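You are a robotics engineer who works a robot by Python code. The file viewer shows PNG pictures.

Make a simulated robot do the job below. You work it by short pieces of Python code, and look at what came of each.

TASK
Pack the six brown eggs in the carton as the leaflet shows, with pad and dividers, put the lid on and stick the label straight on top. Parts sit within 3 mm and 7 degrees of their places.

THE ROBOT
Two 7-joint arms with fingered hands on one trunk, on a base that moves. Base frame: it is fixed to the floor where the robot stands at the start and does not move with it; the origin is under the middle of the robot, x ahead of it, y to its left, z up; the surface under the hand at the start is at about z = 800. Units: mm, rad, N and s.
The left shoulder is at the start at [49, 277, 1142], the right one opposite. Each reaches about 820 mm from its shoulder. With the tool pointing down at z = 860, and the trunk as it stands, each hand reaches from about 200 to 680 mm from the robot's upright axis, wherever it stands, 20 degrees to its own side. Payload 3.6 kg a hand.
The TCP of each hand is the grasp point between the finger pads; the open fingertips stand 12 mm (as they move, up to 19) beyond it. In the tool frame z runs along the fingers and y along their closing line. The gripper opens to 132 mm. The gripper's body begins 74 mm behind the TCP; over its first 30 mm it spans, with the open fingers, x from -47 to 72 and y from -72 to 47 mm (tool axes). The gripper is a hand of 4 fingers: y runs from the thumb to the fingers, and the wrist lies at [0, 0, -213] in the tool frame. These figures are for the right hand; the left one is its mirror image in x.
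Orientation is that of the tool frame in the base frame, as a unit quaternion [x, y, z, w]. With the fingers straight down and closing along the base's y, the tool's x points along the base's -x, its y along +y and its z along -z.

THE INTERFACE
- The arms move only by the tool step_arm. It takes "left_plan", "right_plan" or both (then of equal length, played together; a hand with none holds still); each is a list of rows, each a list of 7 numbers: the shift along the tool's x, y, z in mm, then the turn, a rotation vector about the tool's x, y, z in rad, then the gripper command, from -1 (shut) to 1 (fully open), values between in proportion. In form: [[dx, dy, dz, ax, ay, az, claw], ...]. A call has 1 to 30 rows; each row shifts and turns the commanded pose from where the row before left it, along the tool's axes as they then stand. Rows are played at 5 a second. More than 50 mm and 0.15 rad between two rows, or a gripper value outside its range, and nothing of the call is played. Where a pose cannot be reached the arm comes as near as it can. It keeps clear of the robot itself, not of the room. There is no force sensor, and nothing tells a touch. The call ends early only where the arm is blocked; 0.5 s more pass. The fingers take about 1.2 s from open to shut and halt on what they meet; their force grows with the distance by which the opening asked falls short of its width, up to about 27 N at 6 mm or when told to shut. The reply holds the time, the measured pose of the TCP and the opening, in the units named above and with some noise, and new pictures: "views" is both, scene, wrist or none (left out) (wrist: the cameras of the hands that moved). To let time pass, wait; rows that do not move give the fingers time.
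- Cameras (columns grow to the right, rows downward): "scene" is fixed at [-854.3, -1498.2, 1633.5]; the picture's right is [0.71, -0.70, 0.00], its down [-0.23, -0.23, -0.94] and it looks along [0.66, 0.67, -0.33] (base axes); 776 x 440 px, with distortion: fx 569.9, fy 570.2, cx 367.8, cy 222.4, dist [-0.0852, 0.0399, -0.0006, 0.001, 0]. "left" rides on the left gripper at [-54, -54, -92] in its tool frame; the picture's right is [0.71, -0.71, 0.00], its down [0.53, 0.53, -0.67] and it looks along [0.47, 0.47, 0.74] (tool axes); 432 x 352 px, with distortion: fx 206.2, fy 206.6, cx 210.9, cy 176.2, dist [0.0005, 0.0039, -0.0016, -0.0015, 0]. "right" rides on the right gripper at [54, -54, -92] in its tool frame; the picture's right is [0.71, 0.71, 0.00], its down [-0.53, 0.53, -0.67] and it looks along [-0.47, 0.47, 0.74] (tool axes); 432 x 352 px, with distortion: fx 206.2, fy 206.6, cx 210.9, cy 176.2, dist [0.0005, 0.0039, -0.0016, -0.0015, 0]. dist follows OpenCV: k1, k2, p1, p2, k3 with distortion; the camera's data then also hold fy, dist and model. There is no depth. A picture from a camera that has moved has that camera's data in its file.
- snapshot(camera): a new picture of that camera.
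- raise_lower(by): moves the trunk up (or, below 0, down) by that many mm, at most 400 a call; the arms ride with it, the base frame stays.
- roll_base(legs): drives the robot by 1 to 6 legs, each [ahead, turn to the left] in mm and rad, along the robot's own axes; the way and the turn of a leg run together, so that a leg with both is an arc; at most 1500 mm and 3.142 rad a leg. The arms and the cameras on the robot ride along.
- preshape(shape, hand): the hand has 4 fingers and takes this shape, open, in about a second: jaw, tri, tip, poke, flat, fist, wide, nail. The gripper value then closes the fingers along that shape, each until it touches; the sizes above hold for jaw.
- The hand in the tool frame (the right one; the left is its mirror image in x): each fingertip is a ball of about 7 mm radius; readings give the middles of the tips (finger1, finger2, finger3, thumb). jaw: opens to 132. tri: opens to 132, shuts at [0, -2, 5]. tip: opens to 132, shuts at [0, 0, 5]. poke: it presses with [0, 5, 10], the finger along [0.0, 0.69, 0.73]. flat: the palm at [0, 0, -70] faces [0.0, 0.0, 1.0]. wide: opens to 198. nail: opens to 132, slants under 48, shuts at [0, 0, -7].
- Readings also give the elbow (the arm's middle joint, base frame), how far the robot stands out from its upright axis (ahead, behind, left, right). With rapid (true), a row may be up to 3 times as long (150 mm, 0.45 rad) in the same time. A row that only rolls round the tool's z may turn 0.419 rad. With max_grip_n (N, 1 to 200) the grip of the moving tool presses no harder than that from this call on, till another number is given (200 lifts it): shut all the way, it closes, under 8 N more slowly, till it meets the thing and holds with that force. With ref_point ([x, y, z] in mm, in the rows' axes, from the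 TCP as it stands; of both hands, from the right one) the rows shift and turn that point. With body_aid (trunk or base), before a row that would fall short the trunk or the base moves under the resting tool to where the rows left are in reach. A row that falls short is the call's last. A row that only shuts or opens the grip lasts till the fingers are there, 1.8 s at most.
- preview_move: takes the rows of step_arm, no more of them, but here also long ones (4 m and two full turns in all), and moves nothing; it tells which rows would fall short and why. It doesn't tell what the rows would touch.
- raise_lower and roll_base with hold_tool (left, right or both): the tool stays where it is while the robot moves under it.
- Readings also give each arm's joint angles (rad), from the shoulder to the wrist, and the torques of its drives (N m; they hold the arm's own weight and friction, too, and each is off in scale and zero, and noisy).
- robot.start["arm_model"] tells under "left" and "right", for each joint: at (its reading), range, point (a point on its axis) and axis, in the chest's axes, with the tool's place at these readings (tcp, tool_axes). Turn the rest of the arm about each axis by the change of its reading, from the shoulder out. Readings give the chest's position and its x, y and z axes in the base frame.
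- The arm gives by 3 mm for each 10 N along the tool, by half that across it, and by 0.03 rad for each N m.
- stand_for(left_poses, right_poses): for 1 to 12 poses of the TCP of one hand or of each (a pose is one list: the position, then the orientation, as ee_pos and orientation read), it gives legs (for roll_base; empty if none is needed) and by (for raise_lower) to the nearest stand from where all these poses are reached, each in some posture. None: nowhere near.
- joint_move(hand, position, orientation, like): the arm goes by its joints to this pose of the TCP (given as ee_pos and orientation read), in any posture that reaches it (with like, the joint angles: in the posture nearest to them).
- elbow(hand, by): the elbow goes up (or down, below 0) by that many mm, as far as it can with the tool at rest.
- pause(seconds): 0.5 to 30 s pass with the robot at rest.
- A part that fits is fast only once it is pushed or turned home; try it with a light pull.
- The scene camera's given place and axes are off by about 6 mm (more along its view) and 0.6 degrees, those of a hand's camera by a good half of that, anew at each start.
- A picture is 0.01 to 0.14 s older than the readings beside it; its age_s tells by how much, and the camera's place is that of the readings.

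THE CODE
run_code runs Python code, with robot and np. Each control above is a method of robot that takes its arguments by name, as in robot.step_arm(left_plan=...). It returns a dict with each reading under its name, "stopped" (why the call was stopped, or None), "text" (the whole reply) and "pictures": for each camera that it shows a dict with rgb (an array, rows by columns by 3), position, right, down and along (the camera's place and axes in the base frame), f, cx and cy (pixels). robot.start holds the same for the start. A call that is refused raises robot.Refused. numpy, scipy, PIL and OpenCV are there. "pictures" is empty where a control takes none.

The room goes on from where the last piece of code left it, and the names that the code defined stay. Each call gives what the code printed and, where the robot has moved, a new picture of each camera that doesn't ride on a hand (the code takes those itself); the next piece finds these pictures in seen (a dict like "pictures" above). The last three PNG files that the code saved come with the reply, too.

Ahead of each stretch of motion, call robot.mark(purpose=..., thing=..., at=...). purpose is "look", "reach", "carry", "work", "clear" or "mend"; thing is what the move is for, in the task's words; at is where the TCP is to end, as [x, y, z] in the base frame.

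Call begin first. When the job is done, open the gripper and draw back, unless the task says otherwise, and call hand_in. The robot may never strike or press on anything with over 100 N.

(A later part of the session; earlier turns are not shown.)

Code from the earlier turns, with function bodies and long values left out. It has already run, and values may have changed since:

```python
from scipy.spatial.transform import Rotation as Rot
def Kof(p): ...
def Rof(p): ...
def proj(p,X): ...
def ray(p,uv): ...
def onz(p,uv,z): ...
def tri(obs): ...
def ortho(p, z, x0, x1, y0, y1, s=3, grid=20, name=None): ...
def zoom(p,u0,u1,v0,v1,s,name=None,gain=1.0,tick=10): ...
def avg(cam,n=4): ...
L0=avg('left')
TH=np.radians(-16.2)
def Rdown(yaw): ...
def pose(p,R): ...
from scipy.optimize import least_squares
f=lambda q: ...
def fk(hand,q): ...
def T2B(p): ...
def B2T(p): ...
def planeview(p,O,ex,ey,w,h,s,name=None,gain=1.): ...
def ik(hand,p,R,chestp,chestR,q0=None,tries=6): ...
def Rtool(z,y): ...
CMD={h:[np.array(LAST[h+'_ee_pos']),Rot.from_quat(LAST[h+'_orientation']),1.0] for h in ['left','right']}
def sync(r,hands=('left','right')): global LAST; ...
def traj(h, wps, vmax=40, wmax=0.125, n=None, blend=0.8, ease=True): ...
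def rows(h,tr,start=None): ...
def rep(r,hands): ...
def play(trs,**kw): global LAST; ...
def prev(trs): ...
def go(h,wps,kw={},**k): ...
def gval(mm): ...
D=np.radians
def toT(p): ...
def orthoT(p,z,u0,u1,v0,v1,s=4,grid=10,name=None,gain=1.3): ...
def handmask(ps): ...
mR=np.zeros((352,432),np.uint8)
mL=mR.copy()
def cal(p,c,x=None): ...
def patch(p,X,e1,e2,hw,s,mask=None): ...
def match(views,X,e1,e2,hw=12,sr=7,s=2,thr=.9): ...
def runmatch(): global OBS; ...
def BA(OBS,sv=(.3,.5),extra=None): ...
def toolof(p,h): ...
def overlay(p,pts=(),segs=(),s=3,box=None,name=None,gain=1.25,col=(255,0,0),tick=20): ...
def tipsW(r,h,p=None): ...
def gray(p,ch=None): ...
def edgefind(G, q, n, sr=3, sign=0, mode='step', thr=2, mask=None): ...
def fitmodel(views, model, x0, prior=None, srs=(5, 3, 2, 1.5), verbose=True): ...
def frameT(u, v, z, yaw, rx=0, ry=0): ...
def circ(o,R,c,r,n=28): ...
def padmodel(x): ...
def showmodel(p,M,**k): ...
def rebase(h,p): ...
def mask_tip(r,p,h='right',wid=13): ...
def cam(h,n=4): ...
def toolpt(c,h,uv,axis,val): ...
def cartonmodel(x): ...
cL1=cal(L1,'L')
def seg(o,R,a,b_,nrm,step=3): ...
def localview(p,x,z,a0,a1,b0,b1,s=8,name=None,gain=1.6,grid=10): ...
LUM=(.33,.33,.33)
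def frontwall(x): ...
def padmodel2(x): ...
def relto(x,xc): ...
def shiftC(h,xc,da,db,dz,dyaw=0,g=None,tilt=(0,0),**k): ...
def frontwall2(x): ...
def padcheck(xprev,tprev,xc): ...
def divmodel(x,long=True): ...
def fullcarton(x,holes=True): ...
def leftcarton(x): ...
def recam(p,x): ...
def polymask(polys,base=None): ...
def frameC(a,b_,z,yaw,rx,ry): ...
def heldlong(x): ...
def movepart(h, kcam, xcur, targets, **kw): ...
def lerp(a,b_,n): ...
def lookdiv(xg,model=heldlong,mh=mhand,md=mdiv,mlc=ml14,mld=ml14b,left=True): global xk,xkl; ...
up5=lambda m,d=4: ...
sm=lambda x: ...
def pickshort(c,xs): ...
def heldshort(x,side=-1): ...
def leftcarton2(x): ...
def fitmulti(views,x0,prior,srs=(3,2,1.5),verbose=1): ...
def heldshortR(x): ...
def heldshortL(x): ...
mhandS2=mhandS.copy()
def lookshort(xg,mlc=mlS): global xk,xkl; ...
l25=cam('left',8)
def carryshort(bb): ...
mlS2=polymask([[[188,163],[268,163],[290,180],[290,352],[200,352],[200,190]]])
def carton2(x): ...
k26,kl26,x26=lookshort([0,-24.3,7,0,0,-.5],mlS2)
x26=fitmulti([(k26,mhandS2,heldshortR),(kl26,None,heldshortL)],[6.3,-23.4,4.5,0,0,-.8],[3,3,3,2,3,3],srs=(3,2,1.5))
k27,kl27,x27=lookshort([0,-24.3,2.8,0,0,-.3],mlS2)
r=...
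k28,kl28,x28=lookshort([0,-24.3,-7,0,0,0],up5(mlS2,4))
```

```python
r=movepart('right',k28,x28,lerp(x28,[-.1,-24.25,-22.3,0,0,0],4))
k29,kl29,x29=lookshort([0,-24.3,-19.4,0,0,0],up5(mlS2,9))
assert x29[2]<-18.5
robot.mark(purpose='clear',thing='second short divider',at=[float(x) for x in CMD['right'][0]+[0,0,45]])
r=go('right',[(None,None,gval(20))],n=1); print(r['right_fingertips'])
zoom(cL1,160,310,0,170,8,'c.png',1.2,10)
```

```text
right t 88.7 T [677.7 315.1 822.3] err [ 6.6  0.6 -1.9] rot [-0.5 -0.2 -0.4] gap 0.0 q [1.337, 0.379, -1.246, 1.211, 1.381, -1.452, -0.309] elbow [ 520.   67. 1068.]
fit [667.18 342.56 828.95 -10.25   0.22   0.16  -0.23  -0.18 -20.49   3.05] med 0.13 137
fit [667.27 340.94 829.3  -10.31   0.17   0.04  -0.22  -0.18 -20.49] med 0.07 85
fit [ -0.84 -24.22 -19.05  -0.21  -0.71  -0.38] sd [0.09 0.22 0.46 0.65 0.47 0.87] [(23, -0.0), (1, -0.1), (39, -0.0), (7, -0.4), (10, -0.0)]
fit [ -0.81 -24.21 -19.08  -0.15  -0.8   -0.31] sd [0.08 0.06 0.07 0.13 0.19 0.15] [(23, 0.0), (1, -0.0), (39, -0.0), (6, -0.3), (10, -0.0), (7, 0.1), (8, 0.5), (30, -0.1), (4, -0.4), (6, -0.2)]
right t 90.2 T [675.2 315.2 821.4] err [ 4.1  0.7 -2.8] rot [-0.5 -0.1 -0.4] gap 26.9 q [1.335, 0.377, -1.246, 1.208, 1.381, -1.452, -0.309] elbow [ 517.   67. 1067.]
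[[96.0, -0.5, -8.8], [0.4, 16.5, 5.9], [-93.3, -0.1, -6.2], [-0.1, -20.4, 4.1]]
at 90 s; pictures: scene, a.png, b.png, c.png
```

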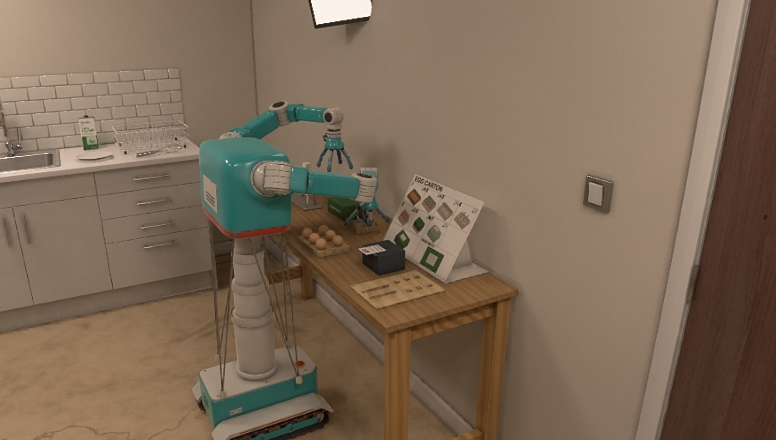

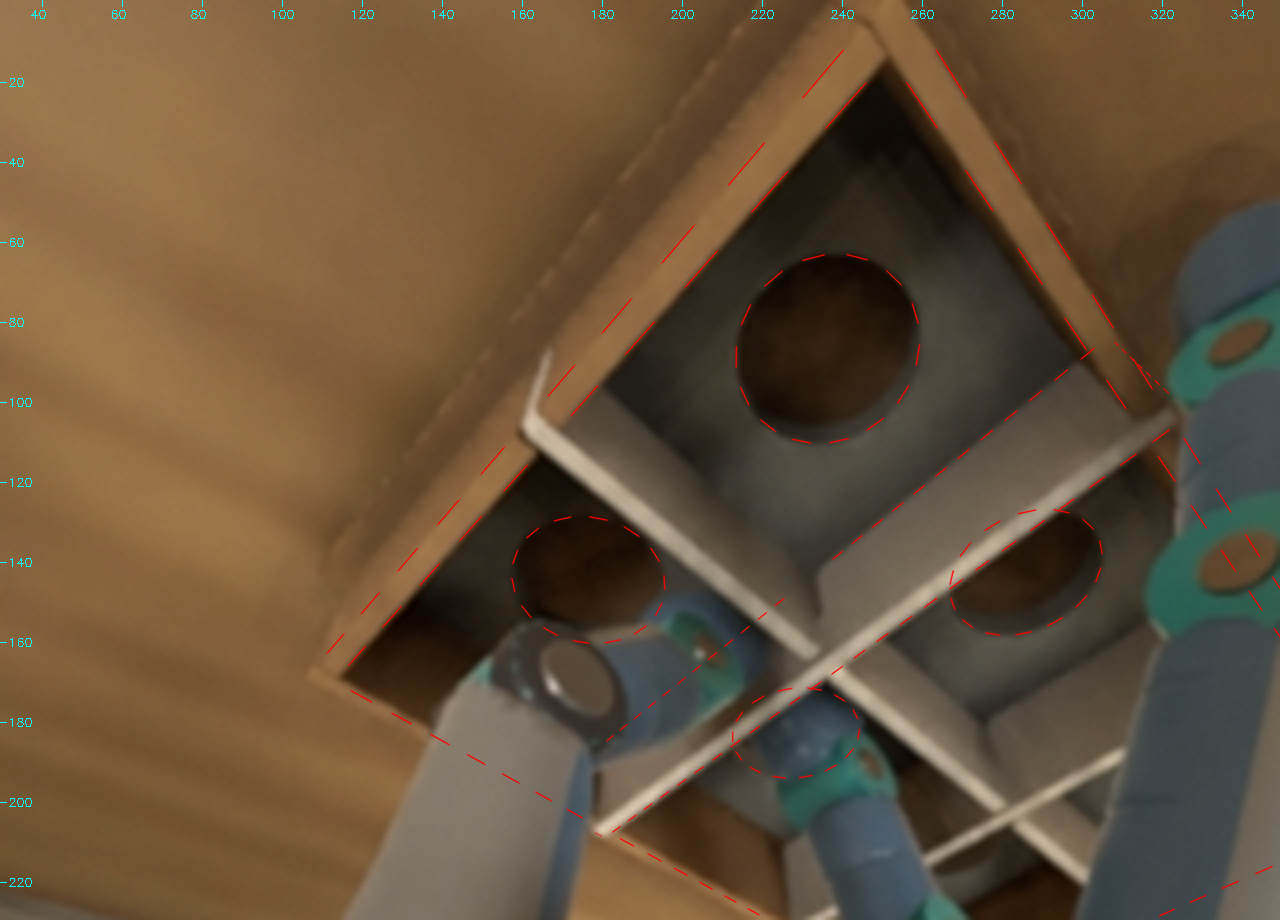

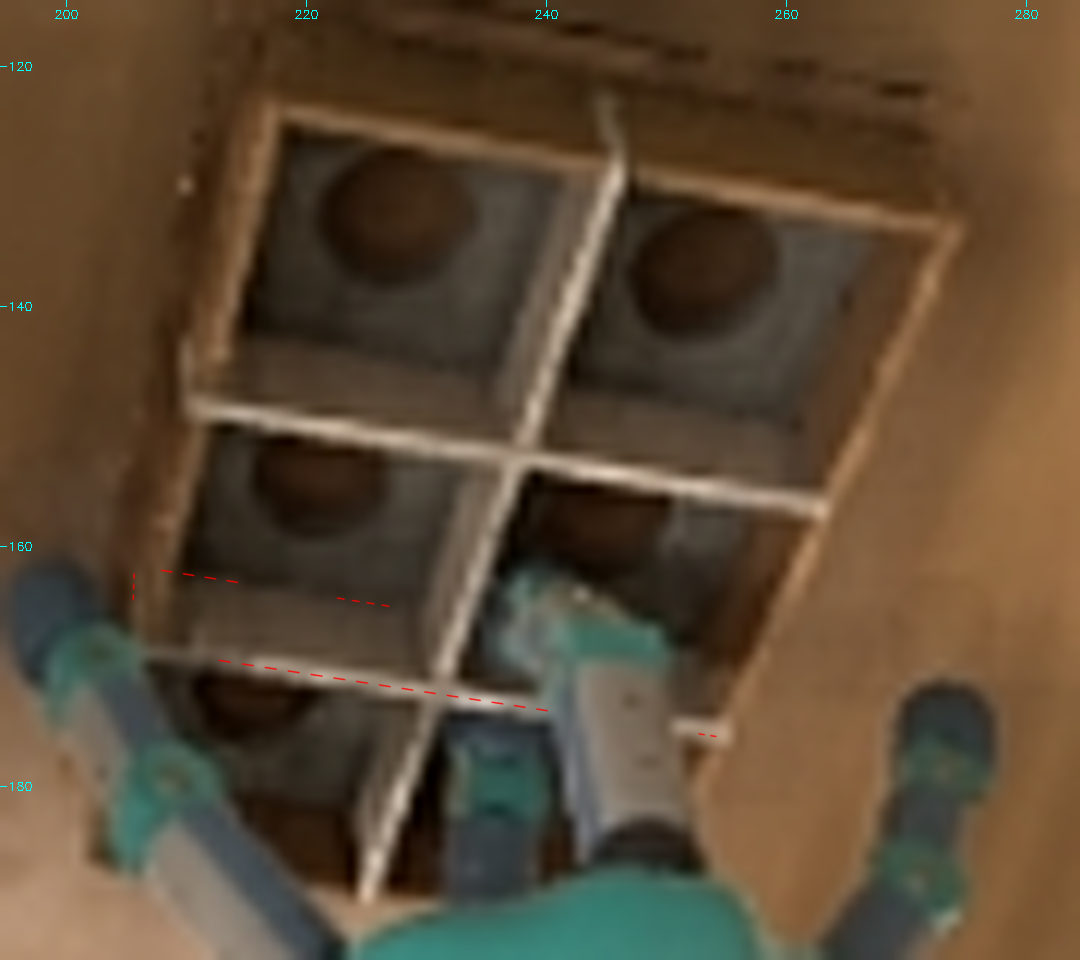

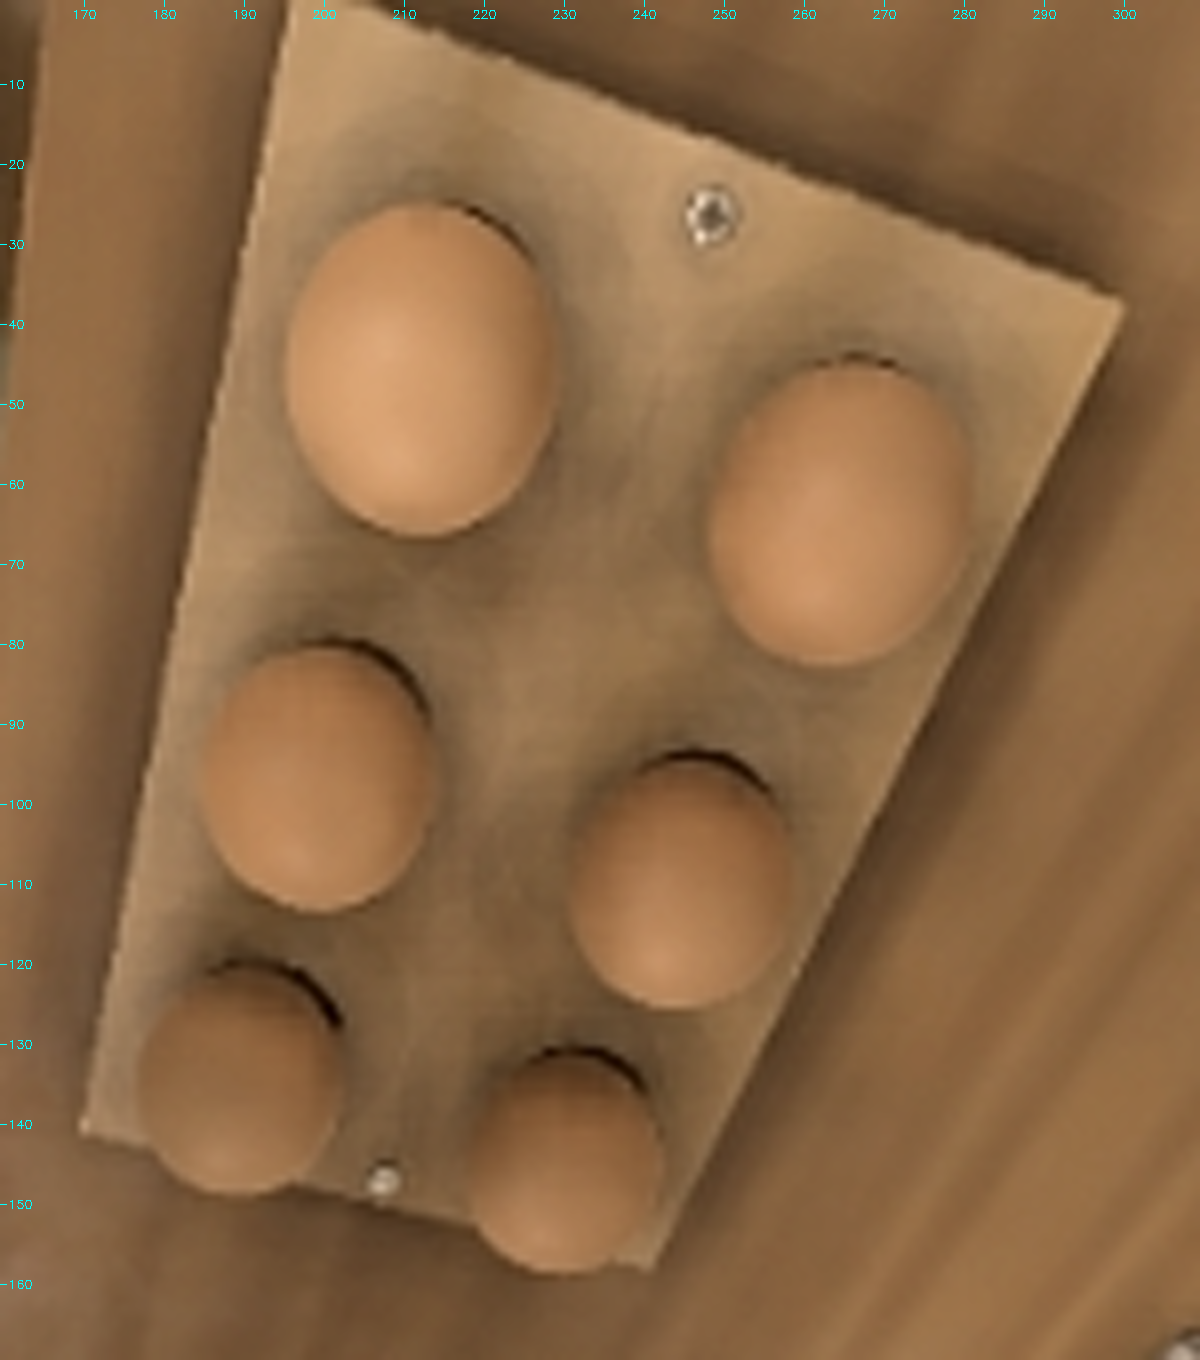

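```python
def eggsil(p,c,a,h,n=48,tilt=(0,0)):
    Rm=(Rot.from_euler('z',TH)*Rot.from_rotvec([D(tilt[0]),D(tilt[1]),0])).as_matrix()
    S=Rm@np.diag([a,a,h]); e=np.linalg.solve(S,p['position']-c); d=np.linalg.norm(e); w=e/d
    e1=np.cross(w,[1,0.2,0.]);e1/=np.linalg.norm(e1);e2=np.cross(w,e1); t=np.arange(n)*2*np.pi/n
    N=np.cos(t)[:,None]*e1+np.sin(t)[:,None]*e2; Tn=-np.sin(t)[:,None]*e1+np.cos(t)[:,None]*e2
    return c+(w/d+N*np.sqrt(1-1/d**2))@S.T,Tn@S.T/a,N@S.T/a
ORG=(1.5,-1.5,0)
def eggview(p,m,ch=ORG): return (p,m,lambda x:[(*eggsil(p,T2B(x[:3]),x[3],x[4]),-1,'step',ch)])
cL0=cal(L0,'L')
g=B2T(onz(cL1,[(212.5,45.5),(264.5,63.5),(199,96.5),(245,109.5),(189.5,134.5),(230.5,145)],842)); print(g)
E0=fitmulti([eggview(cL1,mL),eggview(cL0,mL)],np.r_[g[0],21.5,28],[5,5,5,2,2],srs=(4,3,2))
E1=fitmulti([eggview(cL1,mL),eggview(l25,mL)],np.r_[g[1],21.5,28],[5,5,5,2,2],srs=(4,3,2))
E2=fitmulti([eggview(cL1,mL),eggview(cL0,mL)],np.r_[g[2],21.5,28],[5,5,5,2,2],srs=(4,3,2))
M=lambda p:[eggsil(p,T2B(E[:3]),E[3],E[4]) for E in (E0,E1,E2)]
showmodel(cL1,M(cL1),box=(160,310,0,170),s=6,name='a.png');showmodel(cL0,M(cL0),box=(200,340,0,80),s=7,name='b.png');showmodel(l25,M(l25),box=(90,190,140,240),s=8,name='c.png')
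```

```text
[[394.82080632 293.80668295 842.        ]
 [463.60658    294.07428567 842.        ]
 [394.2975586  229.81454444 842.        ]
 [463.64002887 230.78146654 842.        ]
 [394.70499189 166.45699517 842.        ]
 [464.60577102 166.64377686 842.        ]]
fit [394.63 293.85 848.32  19.96  27.21] sd [0.07 0.08 0.48 0.06 1.45] [(48, 0.0), (48, 0.0)]
fit [464.63 292.56 839.94  20.46  23.21] sd [0.11 0.1  0.3  0.07 0.43] [(48, 0.0), (32, 0.0)]
fit [394.56 230.89 846.7   19.87  27.11] sd [0.08 0.24 0.62 0.14 0.86] [(48, 0.1), (28, -0.2)]
at 90 s; pictures: a.png, b.png, c.png
```

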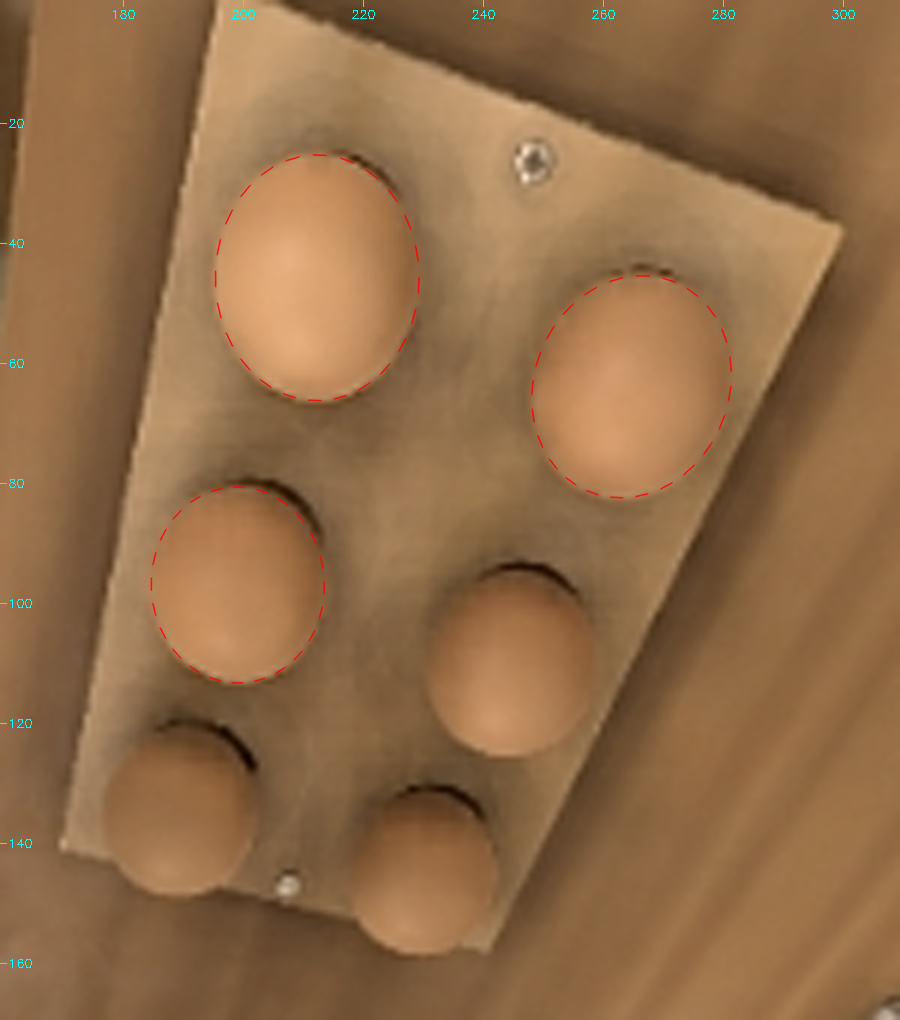

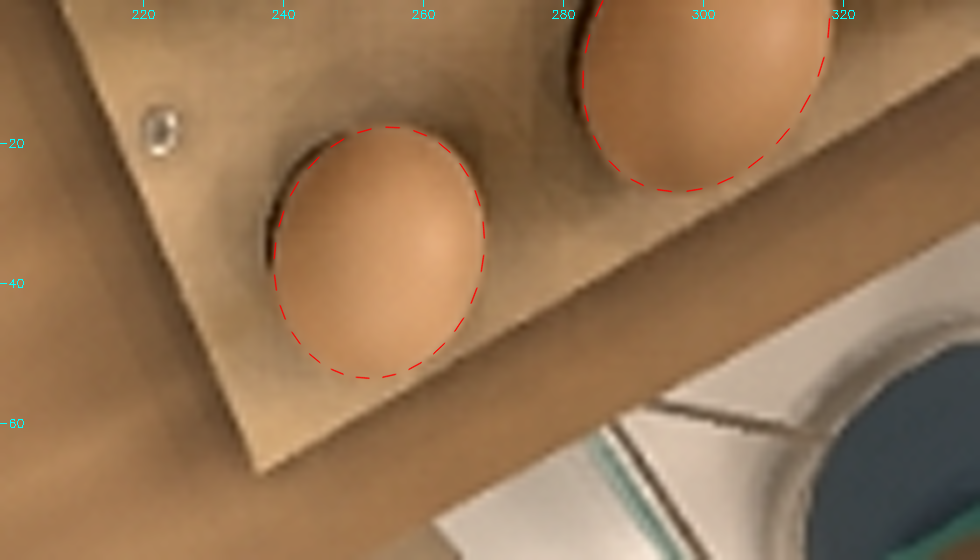

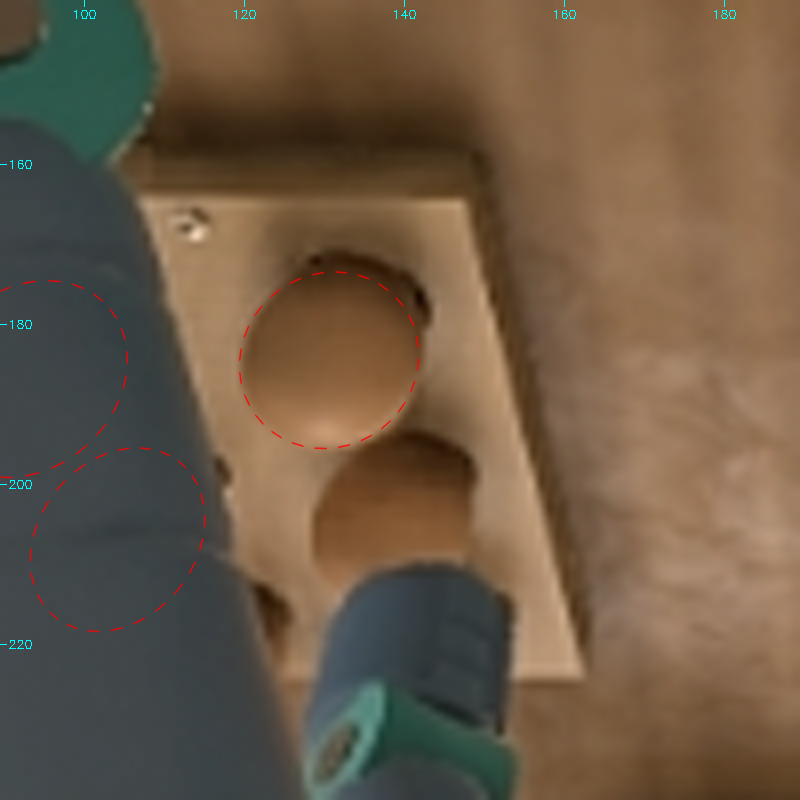

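```python
XCn=np.array([667.1,341.3,827.5,-10.27])
CMD['right'][1]=Rot.from_rotvec(T2B(D([-.15,0,-.4])))*CMD['right'][1]
CMD['right'][0]=T2B([676.2,315,821.5])
RE=Rdown(TH+D(-55.27))
robot.mark(purpose='reach',thing='egg 1',at=[float(x) for x in T2B([464,293,846])])
tr=traj('right',[(CMD['right'][0]+[0,0,38],None,None,18),(T2B([620,310,895]),None,gval(62)),(T2B([464,293,905]),RE,gval(100))],vmax=40,blend=1.)
r=play({'right':tr})
r=robot.preshape(shape='jaw',hand='right'); LAST=r; CMD['right'][2]=1.; print(r['right_fingertips'],r['right_finger_gap'])
c30=cam('right'); l30=cam('left',8)
zoom(c30,0,432,0,352,3,'a.png',1.3,20); zoom(l30,185,295,105,215,10,'b.png',1.5,10)
```

```text
right t 93.3 T [462.  293.3 903.1] err [-2.   0.3 -1.9] rot [ 0.   0.1 -0.2] gap 99.2 q [1.36, 0.574, -1.182, 2.187, 1.464, -1.679, 1.26] elbow [ 518.   10. 1091.]
[[72.4, 0.6, 4.6], [-0.2, 71.7, 5.4], [-70.6, 1.1, 7.3], [0.3, -71.2, 5.2]] 130.4
at 94 s; pictures: scene, a.png, b.png
```

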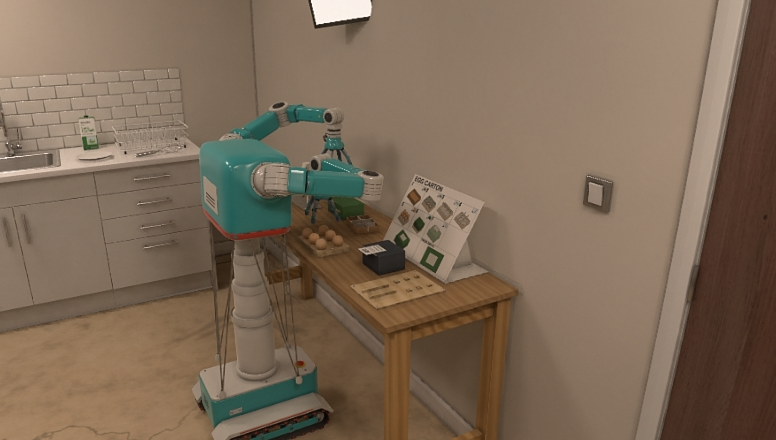

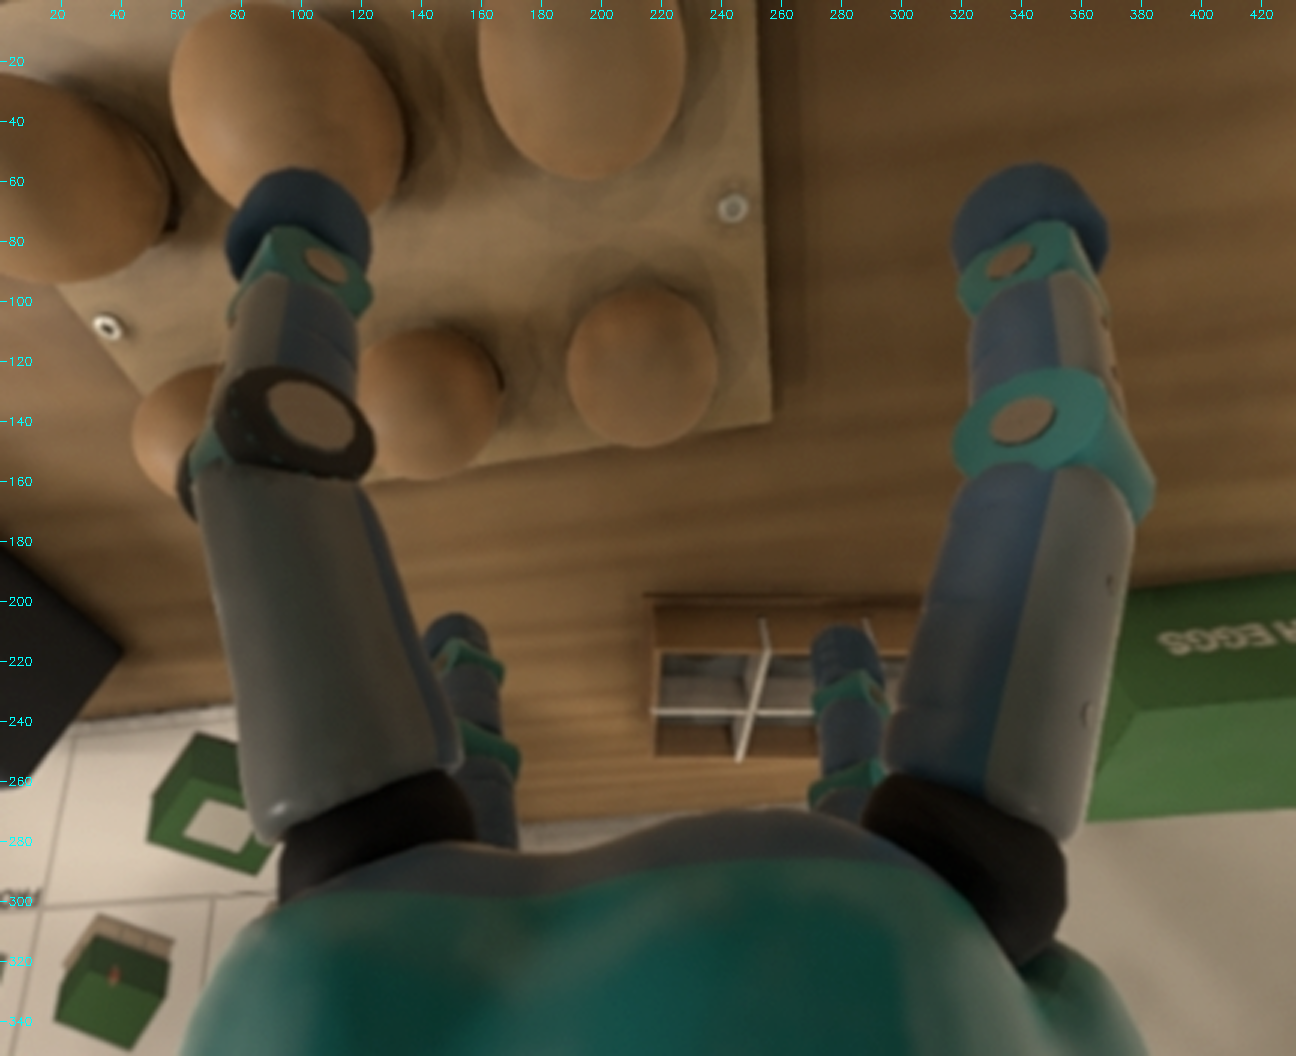

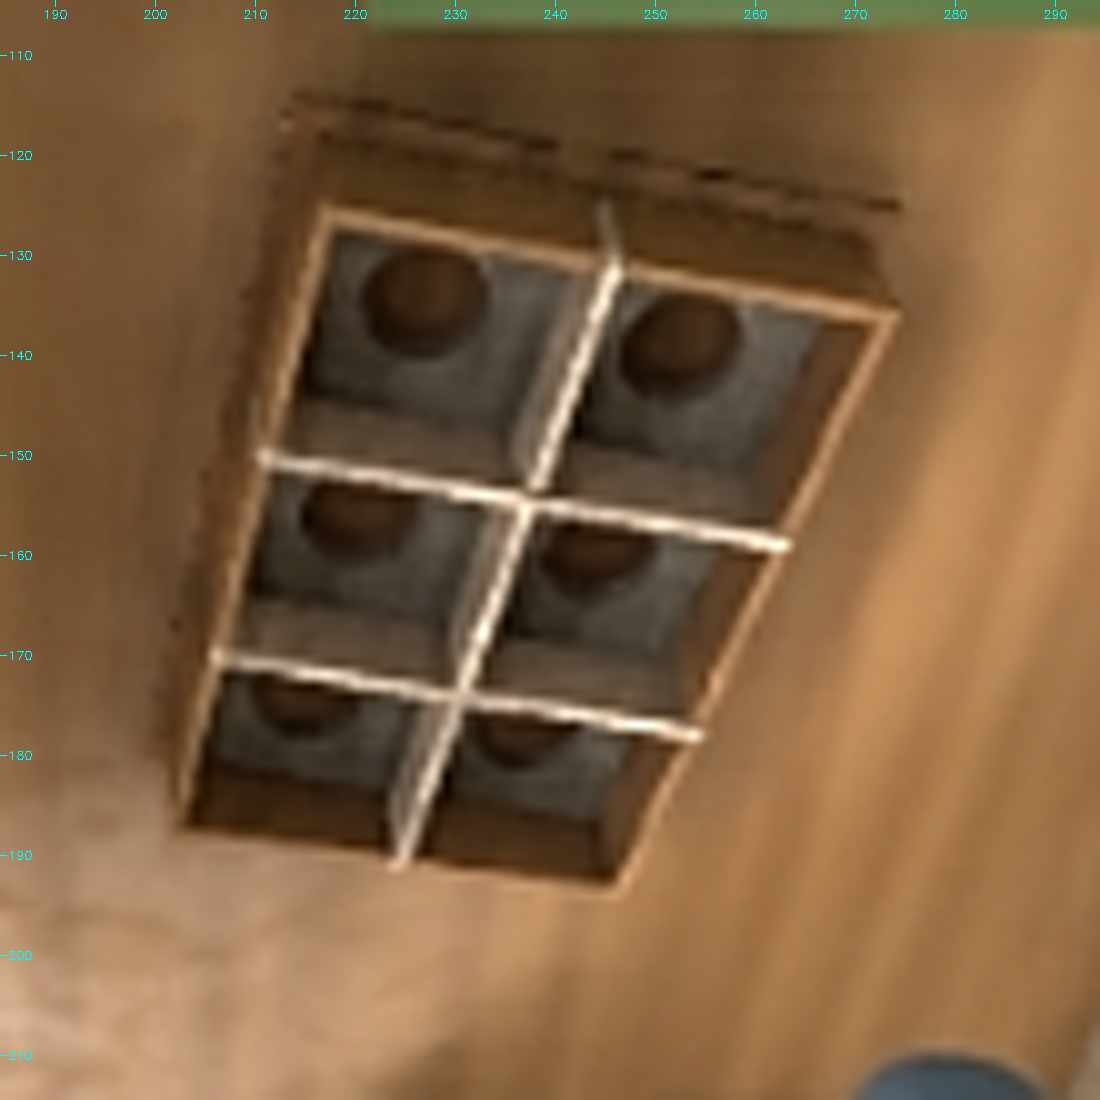

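```python
m30=mR.copy()
EG={}
G0={'A':(464,293),'B':(464,230),'C':(464,166.5),'D':(395,293),'E':(395,230),'F':(395,166.5)}
for k,(u,v) in G0.items():
    EG[k]=fitmulti([eggview(cL1,mL),eggview(c30,m30)],[u,v,840,20.4,26],[5,5,5,1,3],srs=(6,4,3,2))
showmodel(c30,[eggsil(c30,T2B(E[:3]),E[3],E[4]) for E in EG.values()],box=(0,270,0,180),s=5,name='a.png',gain=1.5)
def leftgrid(x):
    o,R=frameT(*x[:6]); M=cartonmodel(np.r_[x[:6],48.6,72.9,48.6])
    for a,b_ in [(-70,-28),(-20,20),(28,70)]: M.append((*seg(o,R,[0,a,0],[0,b_,0],[1,0,0],-10),1,'ridge',LUM))
    for c in (-24.3,24.3):
        for a,b_ in [(-44,-5),(5,44)]: M.append((*seg(o,R,[a,c,0],[b_,c,0],[0,1,0],-10),1,'ridge',LUM))
    return M
xl30=fitmodel([(l30,mL)],leftgrid,np.r_[667,338,829.5,-10.3,0,0],[5,5,5,2,.2,.2],srs=(3,2,1.5),verbose=2)
print(B2T(onz(l30,[(222,107.3)],865)),B2T(onz(l25,[(222,106.5)],865)),B2T(l30['position']),B2T(l25['position']))
localview(c30,np.r_[667,338,827.5,-10.3,0,0],0,-90,70,-100,60,6,'b.png',1.5)
```

```text
fit [467.28 290.89 830.6   21.16  24.35] sd [0.23 0.1  0.56 0.08 0.58] [(48, 0.1), (45, -0.2)]
fit [466.51 225.12 832.61  20.56  25.67] sd [0.31 0.33 0.76 0.11 0.47] [(48, 0.0), (27, -0.0)]
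fit [463.56 164.76 841.69  20.88  22.13] sd [0.27 0.59 0.85 0.12 0.57] [(46, 0.1), (17, -0.0)]
fit [395.63 290.31 828.64  21.41  27.45] sd [0.1  0.14 0.85 0.12 2.3 ] [(48, 0.1), (31, -0.2)]
fit [394.49 228.7  841.75  20.54  24.54] sd [0.08 0.51 1.16 0.12 0.57] [(48, 0.0), (31, -0.0)]
fit [395.4  161.93 836.04  20.36  26.7 ] sd [0.1  0.71 0.95 0.13 0.35] [(48, -0.1), (25, 0.1)]
fit [666.49 337.34 830.47 -10.92  -0.05   0.19] med 0.07 [(14, -0.1), (14, -0.0), (14, -0.0), (14, -0.1), (14, -0.1), (14, 0.0), (14, 0.0), (14, 0.0), (14, 0.0), (14, 0.0), (10, -0.0), (10, -0.1), (10, -0.1), (10, -0.3), (10, -0.2), (10, 0.1), (10, 0.1)]
[[636.87065497 464.58651774 865.        ]] [[636.53578299 465.62864319 865.        ]] [ 620.70935822  582.70792215 1132.30983952] [ 620.29810753  582.69252586 1132.41040168]
at 94 s; pictures: a.png, b.png
```

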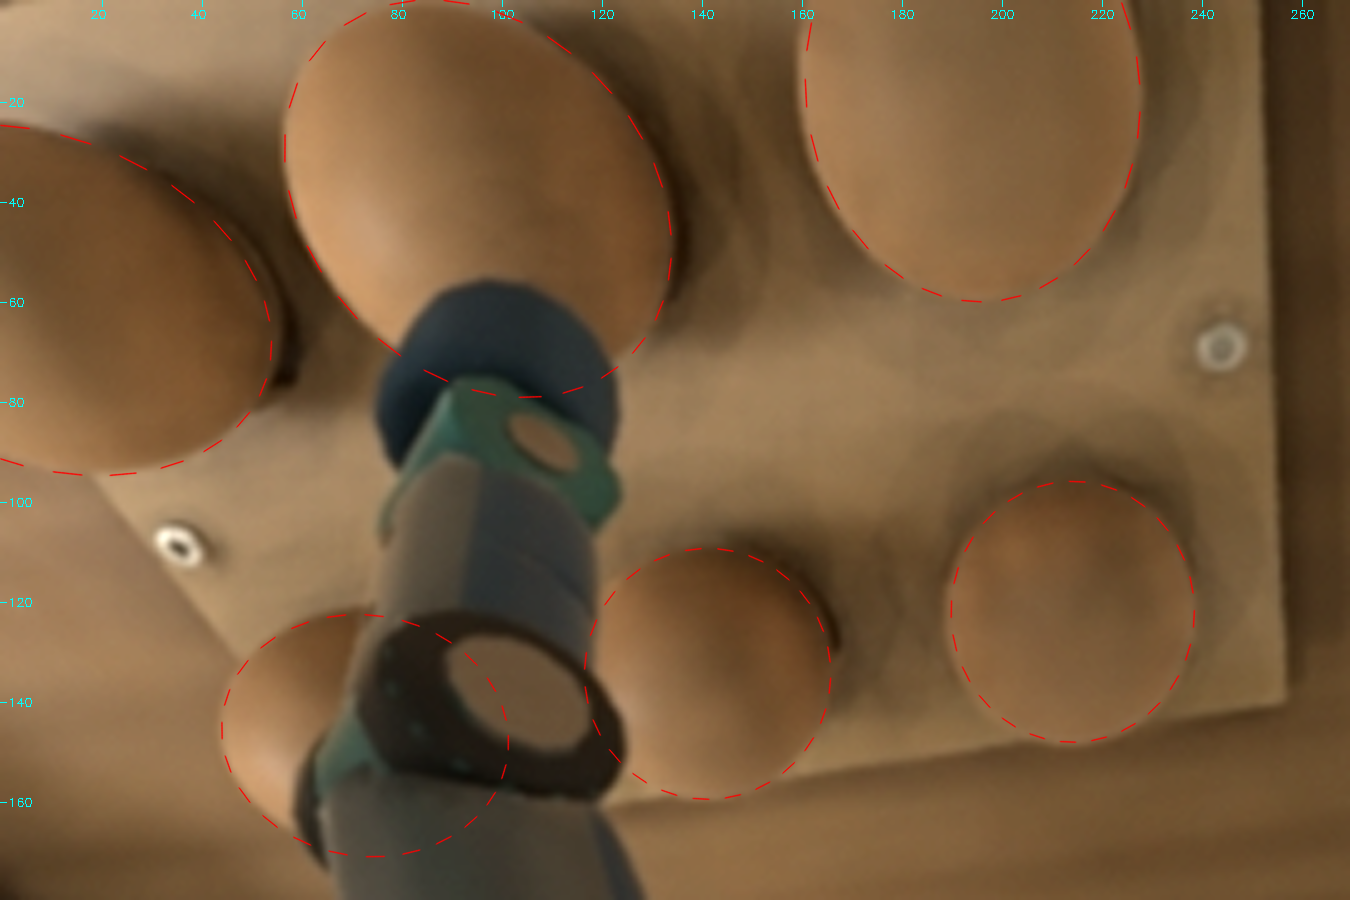

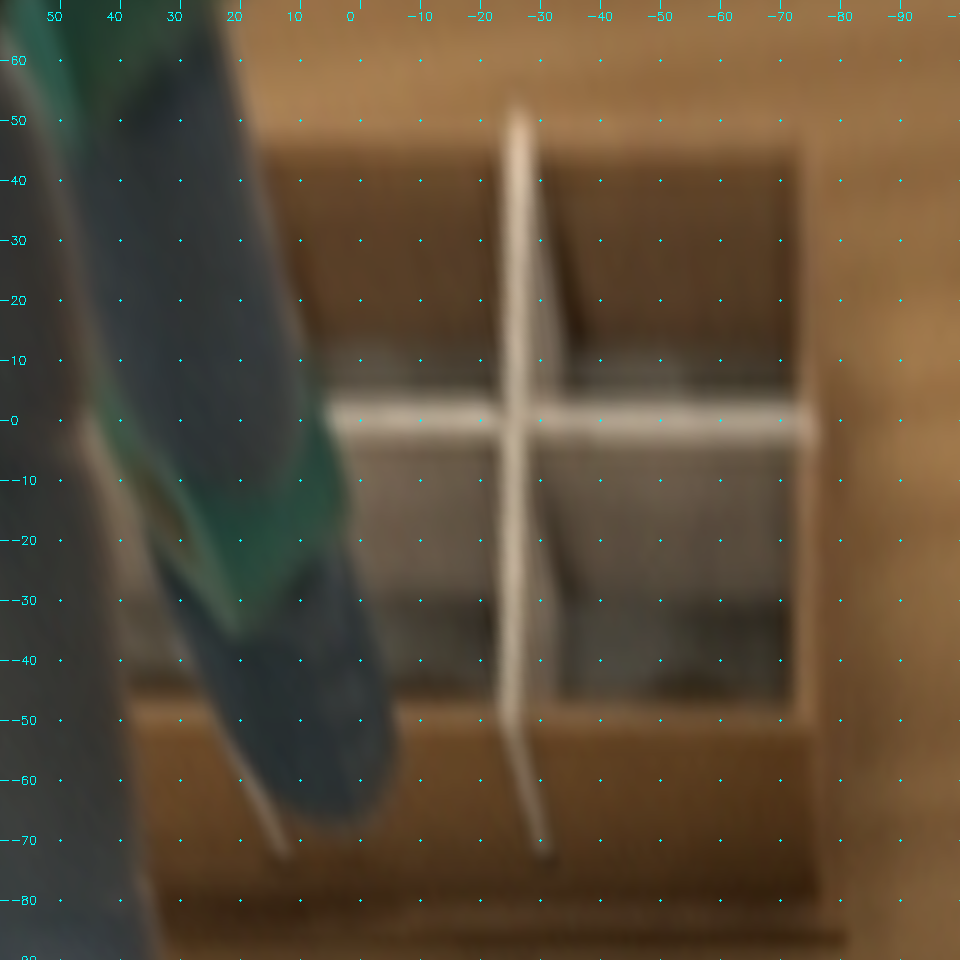

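```python
XCn=np.array([666.4,337.2,827.5,-10.9])
for nm,o in [('s1',[(cL1,(248.2,26.3)),(cL0,(222.4,18.3)),(c30,(243.5,68.8)),(l30,(113.5,167.8))]),('s2',[(cL1,(207.4,147)),(c30,(35.2,108.5))]),('cor',[(cL1,(299.7,37.8)),(c30,(256.7,139.7)),(l30,(147.7,164.8))])]:
    X,e=tri(o); print(nm,B2T(X).round(1),e)
def actual(h,c=None):
    p=np.array(LAST[h+'_ee_pos'])
    return p if c is None else (p+toolof(c['raw'],h)[0])/2
CMD['right'][0]=actual('right',c30)
RE=Rdown(TH+D(-55.9))
r=go('right',[(T2B([465.5,291.8,880]),RE,gval(80),12),(T2B([465.5,291.8,868]),RE,gval(66),8)]); print(r['right_fingertips'])
c31=cam('right'); zoom(c31,0,432,0,352,3,'a.png',1.4,20)
```

```text
s1 [431.5 321.3 822.2] [array([-0.5,  0.6]), array([ 0.3, -1.8]), array([1.3, 0.1]), array([-0.9, -0.4])]
s2 [431.7 139.  822.9] [array([-0.2,  0. ]), array([0.4, 0.3])]
cor [499.7 328.6 820. ] [array([-0.3,  0.9]), array([-0.1,  0.9]), array([-0.5, -0.6])]
right t 95.9 T [466.  291.  867.6] err [ 0.5 -0.8 -0.4] rot [-0.3 -0.1 -0.1] gap 73.4 q [1.302, 0.567, -1.25, 2.168, 1.367, -1.644, 1.241] elbow [ 515.    8. 1071.]
[[42.8, 0.6, 4.8], [-0.2, 41.4, 5.0], [-42.0, 0.2, 4.6], [0.2, -43.8, 5.2]]
at 96 s; pictures: scene, a.png
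```

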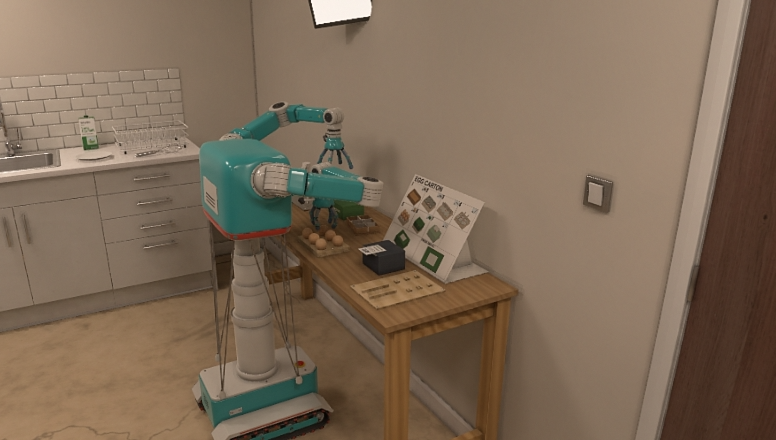

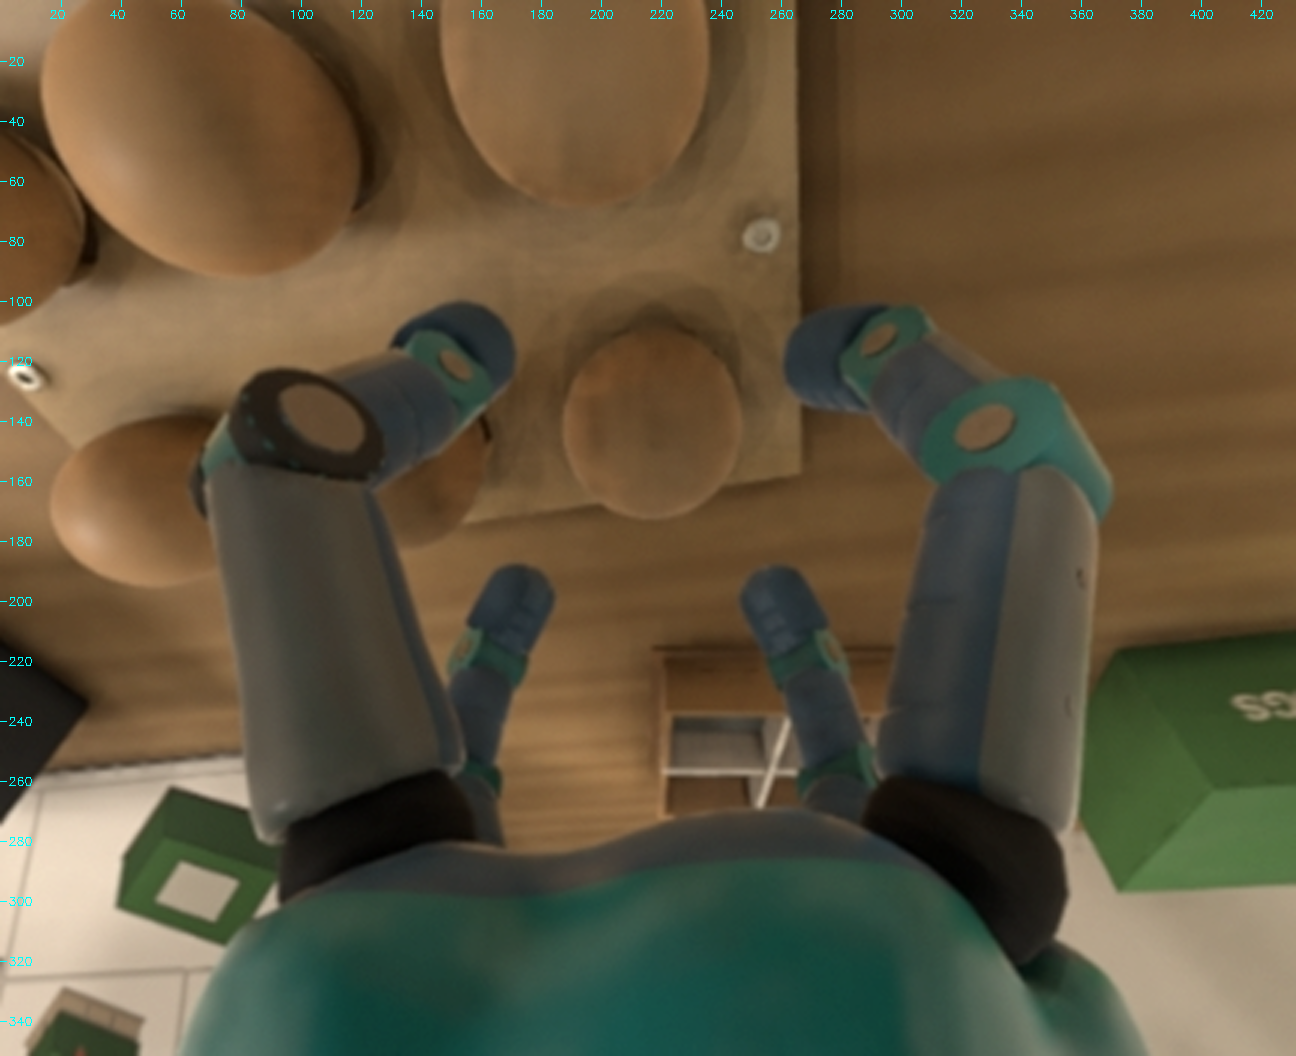

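```python
TP=T2B(np.array([[431.4,321.6,822.3],[431.7,139,822.3],[499.7,328.8,821]]))
def tie(c,uvs,idx):
    def mk(d): q=dict(c); q['position']=c['position']+d; return q
    s=least_squares(lambda d:np.r_[(proj(mk(d),TP[idx])-np.array(uvs)).ravel()/.4,d/1.5],np.zeros(3)); print(B2T(s.x).round(2),(s.fun[:-3]*.4).round(1)); return mk(s.x)
t30=tie(c30,[(243.5,68.8),(35.2,108.5),(256.7,139.7)],[0,1,2]); t31=tie(c31,[(253.3,78),(8,125),(266.6,157)],[0,1,2])
tL1=tie(cL1,[(248.2,26.3),(207.4,147),(299.7,37.8)],[0,1,2]); tl30=tie(l30,[(113.5,167.8),(147.7,164.8)],[0,2])
m31=polymask([[[55,352],[82,275],[60,160],[80,120],[128,112],[150,97],[172,108],[172,135],[126,168],[155,240],[175,185],[188,200],[170,280],[262,266],[243,195],[262,185],[292,240],[305,140],[258,125],[262,100],[305,98],[372,160],[365,300],[395,352]]])
ks='ABCDEF'
def mk(p,m,sel):
    return (p,m,lambda x:[(*eggsil(p,T2B([x[3+2*i],x[4+2*i],x[0]]),x[1],x[2]),-1,'step',ORG) for i in range(6) if ks[i] in sel])
x0=np.r_[835,21,25.5,np.array([[466,292],[466,228],[466,164],[395,292],[395,228],[395,164]]).ravel()]
xe=fitmulti([mk(t30,mR,ks),mk(t31,m31,'ACDE'),mk(tL1,mL,ks),mk(tl30,mL,'A')],x0,[8,1,3]+[4]*12,srs=(6,4,3,2))
for nm,p,bx in (('a.png',t31,(0,280,0,200)),('b.png',t30,(0,280,0,200)),('c.png',tL1,(160,310,0,170))):
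    showmodel(p,mk(p,None,ks)[2](xe),box=bx,s=5,name=nm,gain=1.5)
```

```text
[0.25 0.9  0.58] [ 0.5 -0.5  0.2 -0.4 -0.7  1.1]
[0.44 0.62 0.63] [ 0.4 -0.6  0.3 -0.4 -0.8  1.4]
[-0.03 -0.53 -0.21] [-0.3 -0.2 -0.1 -0.4  0.3  0.5]
[-1.2   0.95  0.02] [-0.2 -0.1  0.1 -0. ]
fit [838.22  20.72  23.8  464.49 291.88 464.53 226.95 464.33 162.77 394.87 291.59 394.66 227.06 395.13 162.46] sd [0.16 0.03 0.14 0.09 0.05 0.13 0.12 0.11 0.17 0.05 0.04 0.04 0.1  0.07 0.17] [(46, 0.1), (23, -0.3), (17, 0.1), (31, 0.1), (27, -0.4), (21, -0.1), (41, 0.0), (23, 0.2), (29, -0.0), (37, -0.3), (48, 0.2), (47, 0.2), (47, -0.1), (48, 0.0), (48, -0.0), (48, -0.0), (29, 0.4)]
at 96 s; pictures: a.png, b.png, c.png
```

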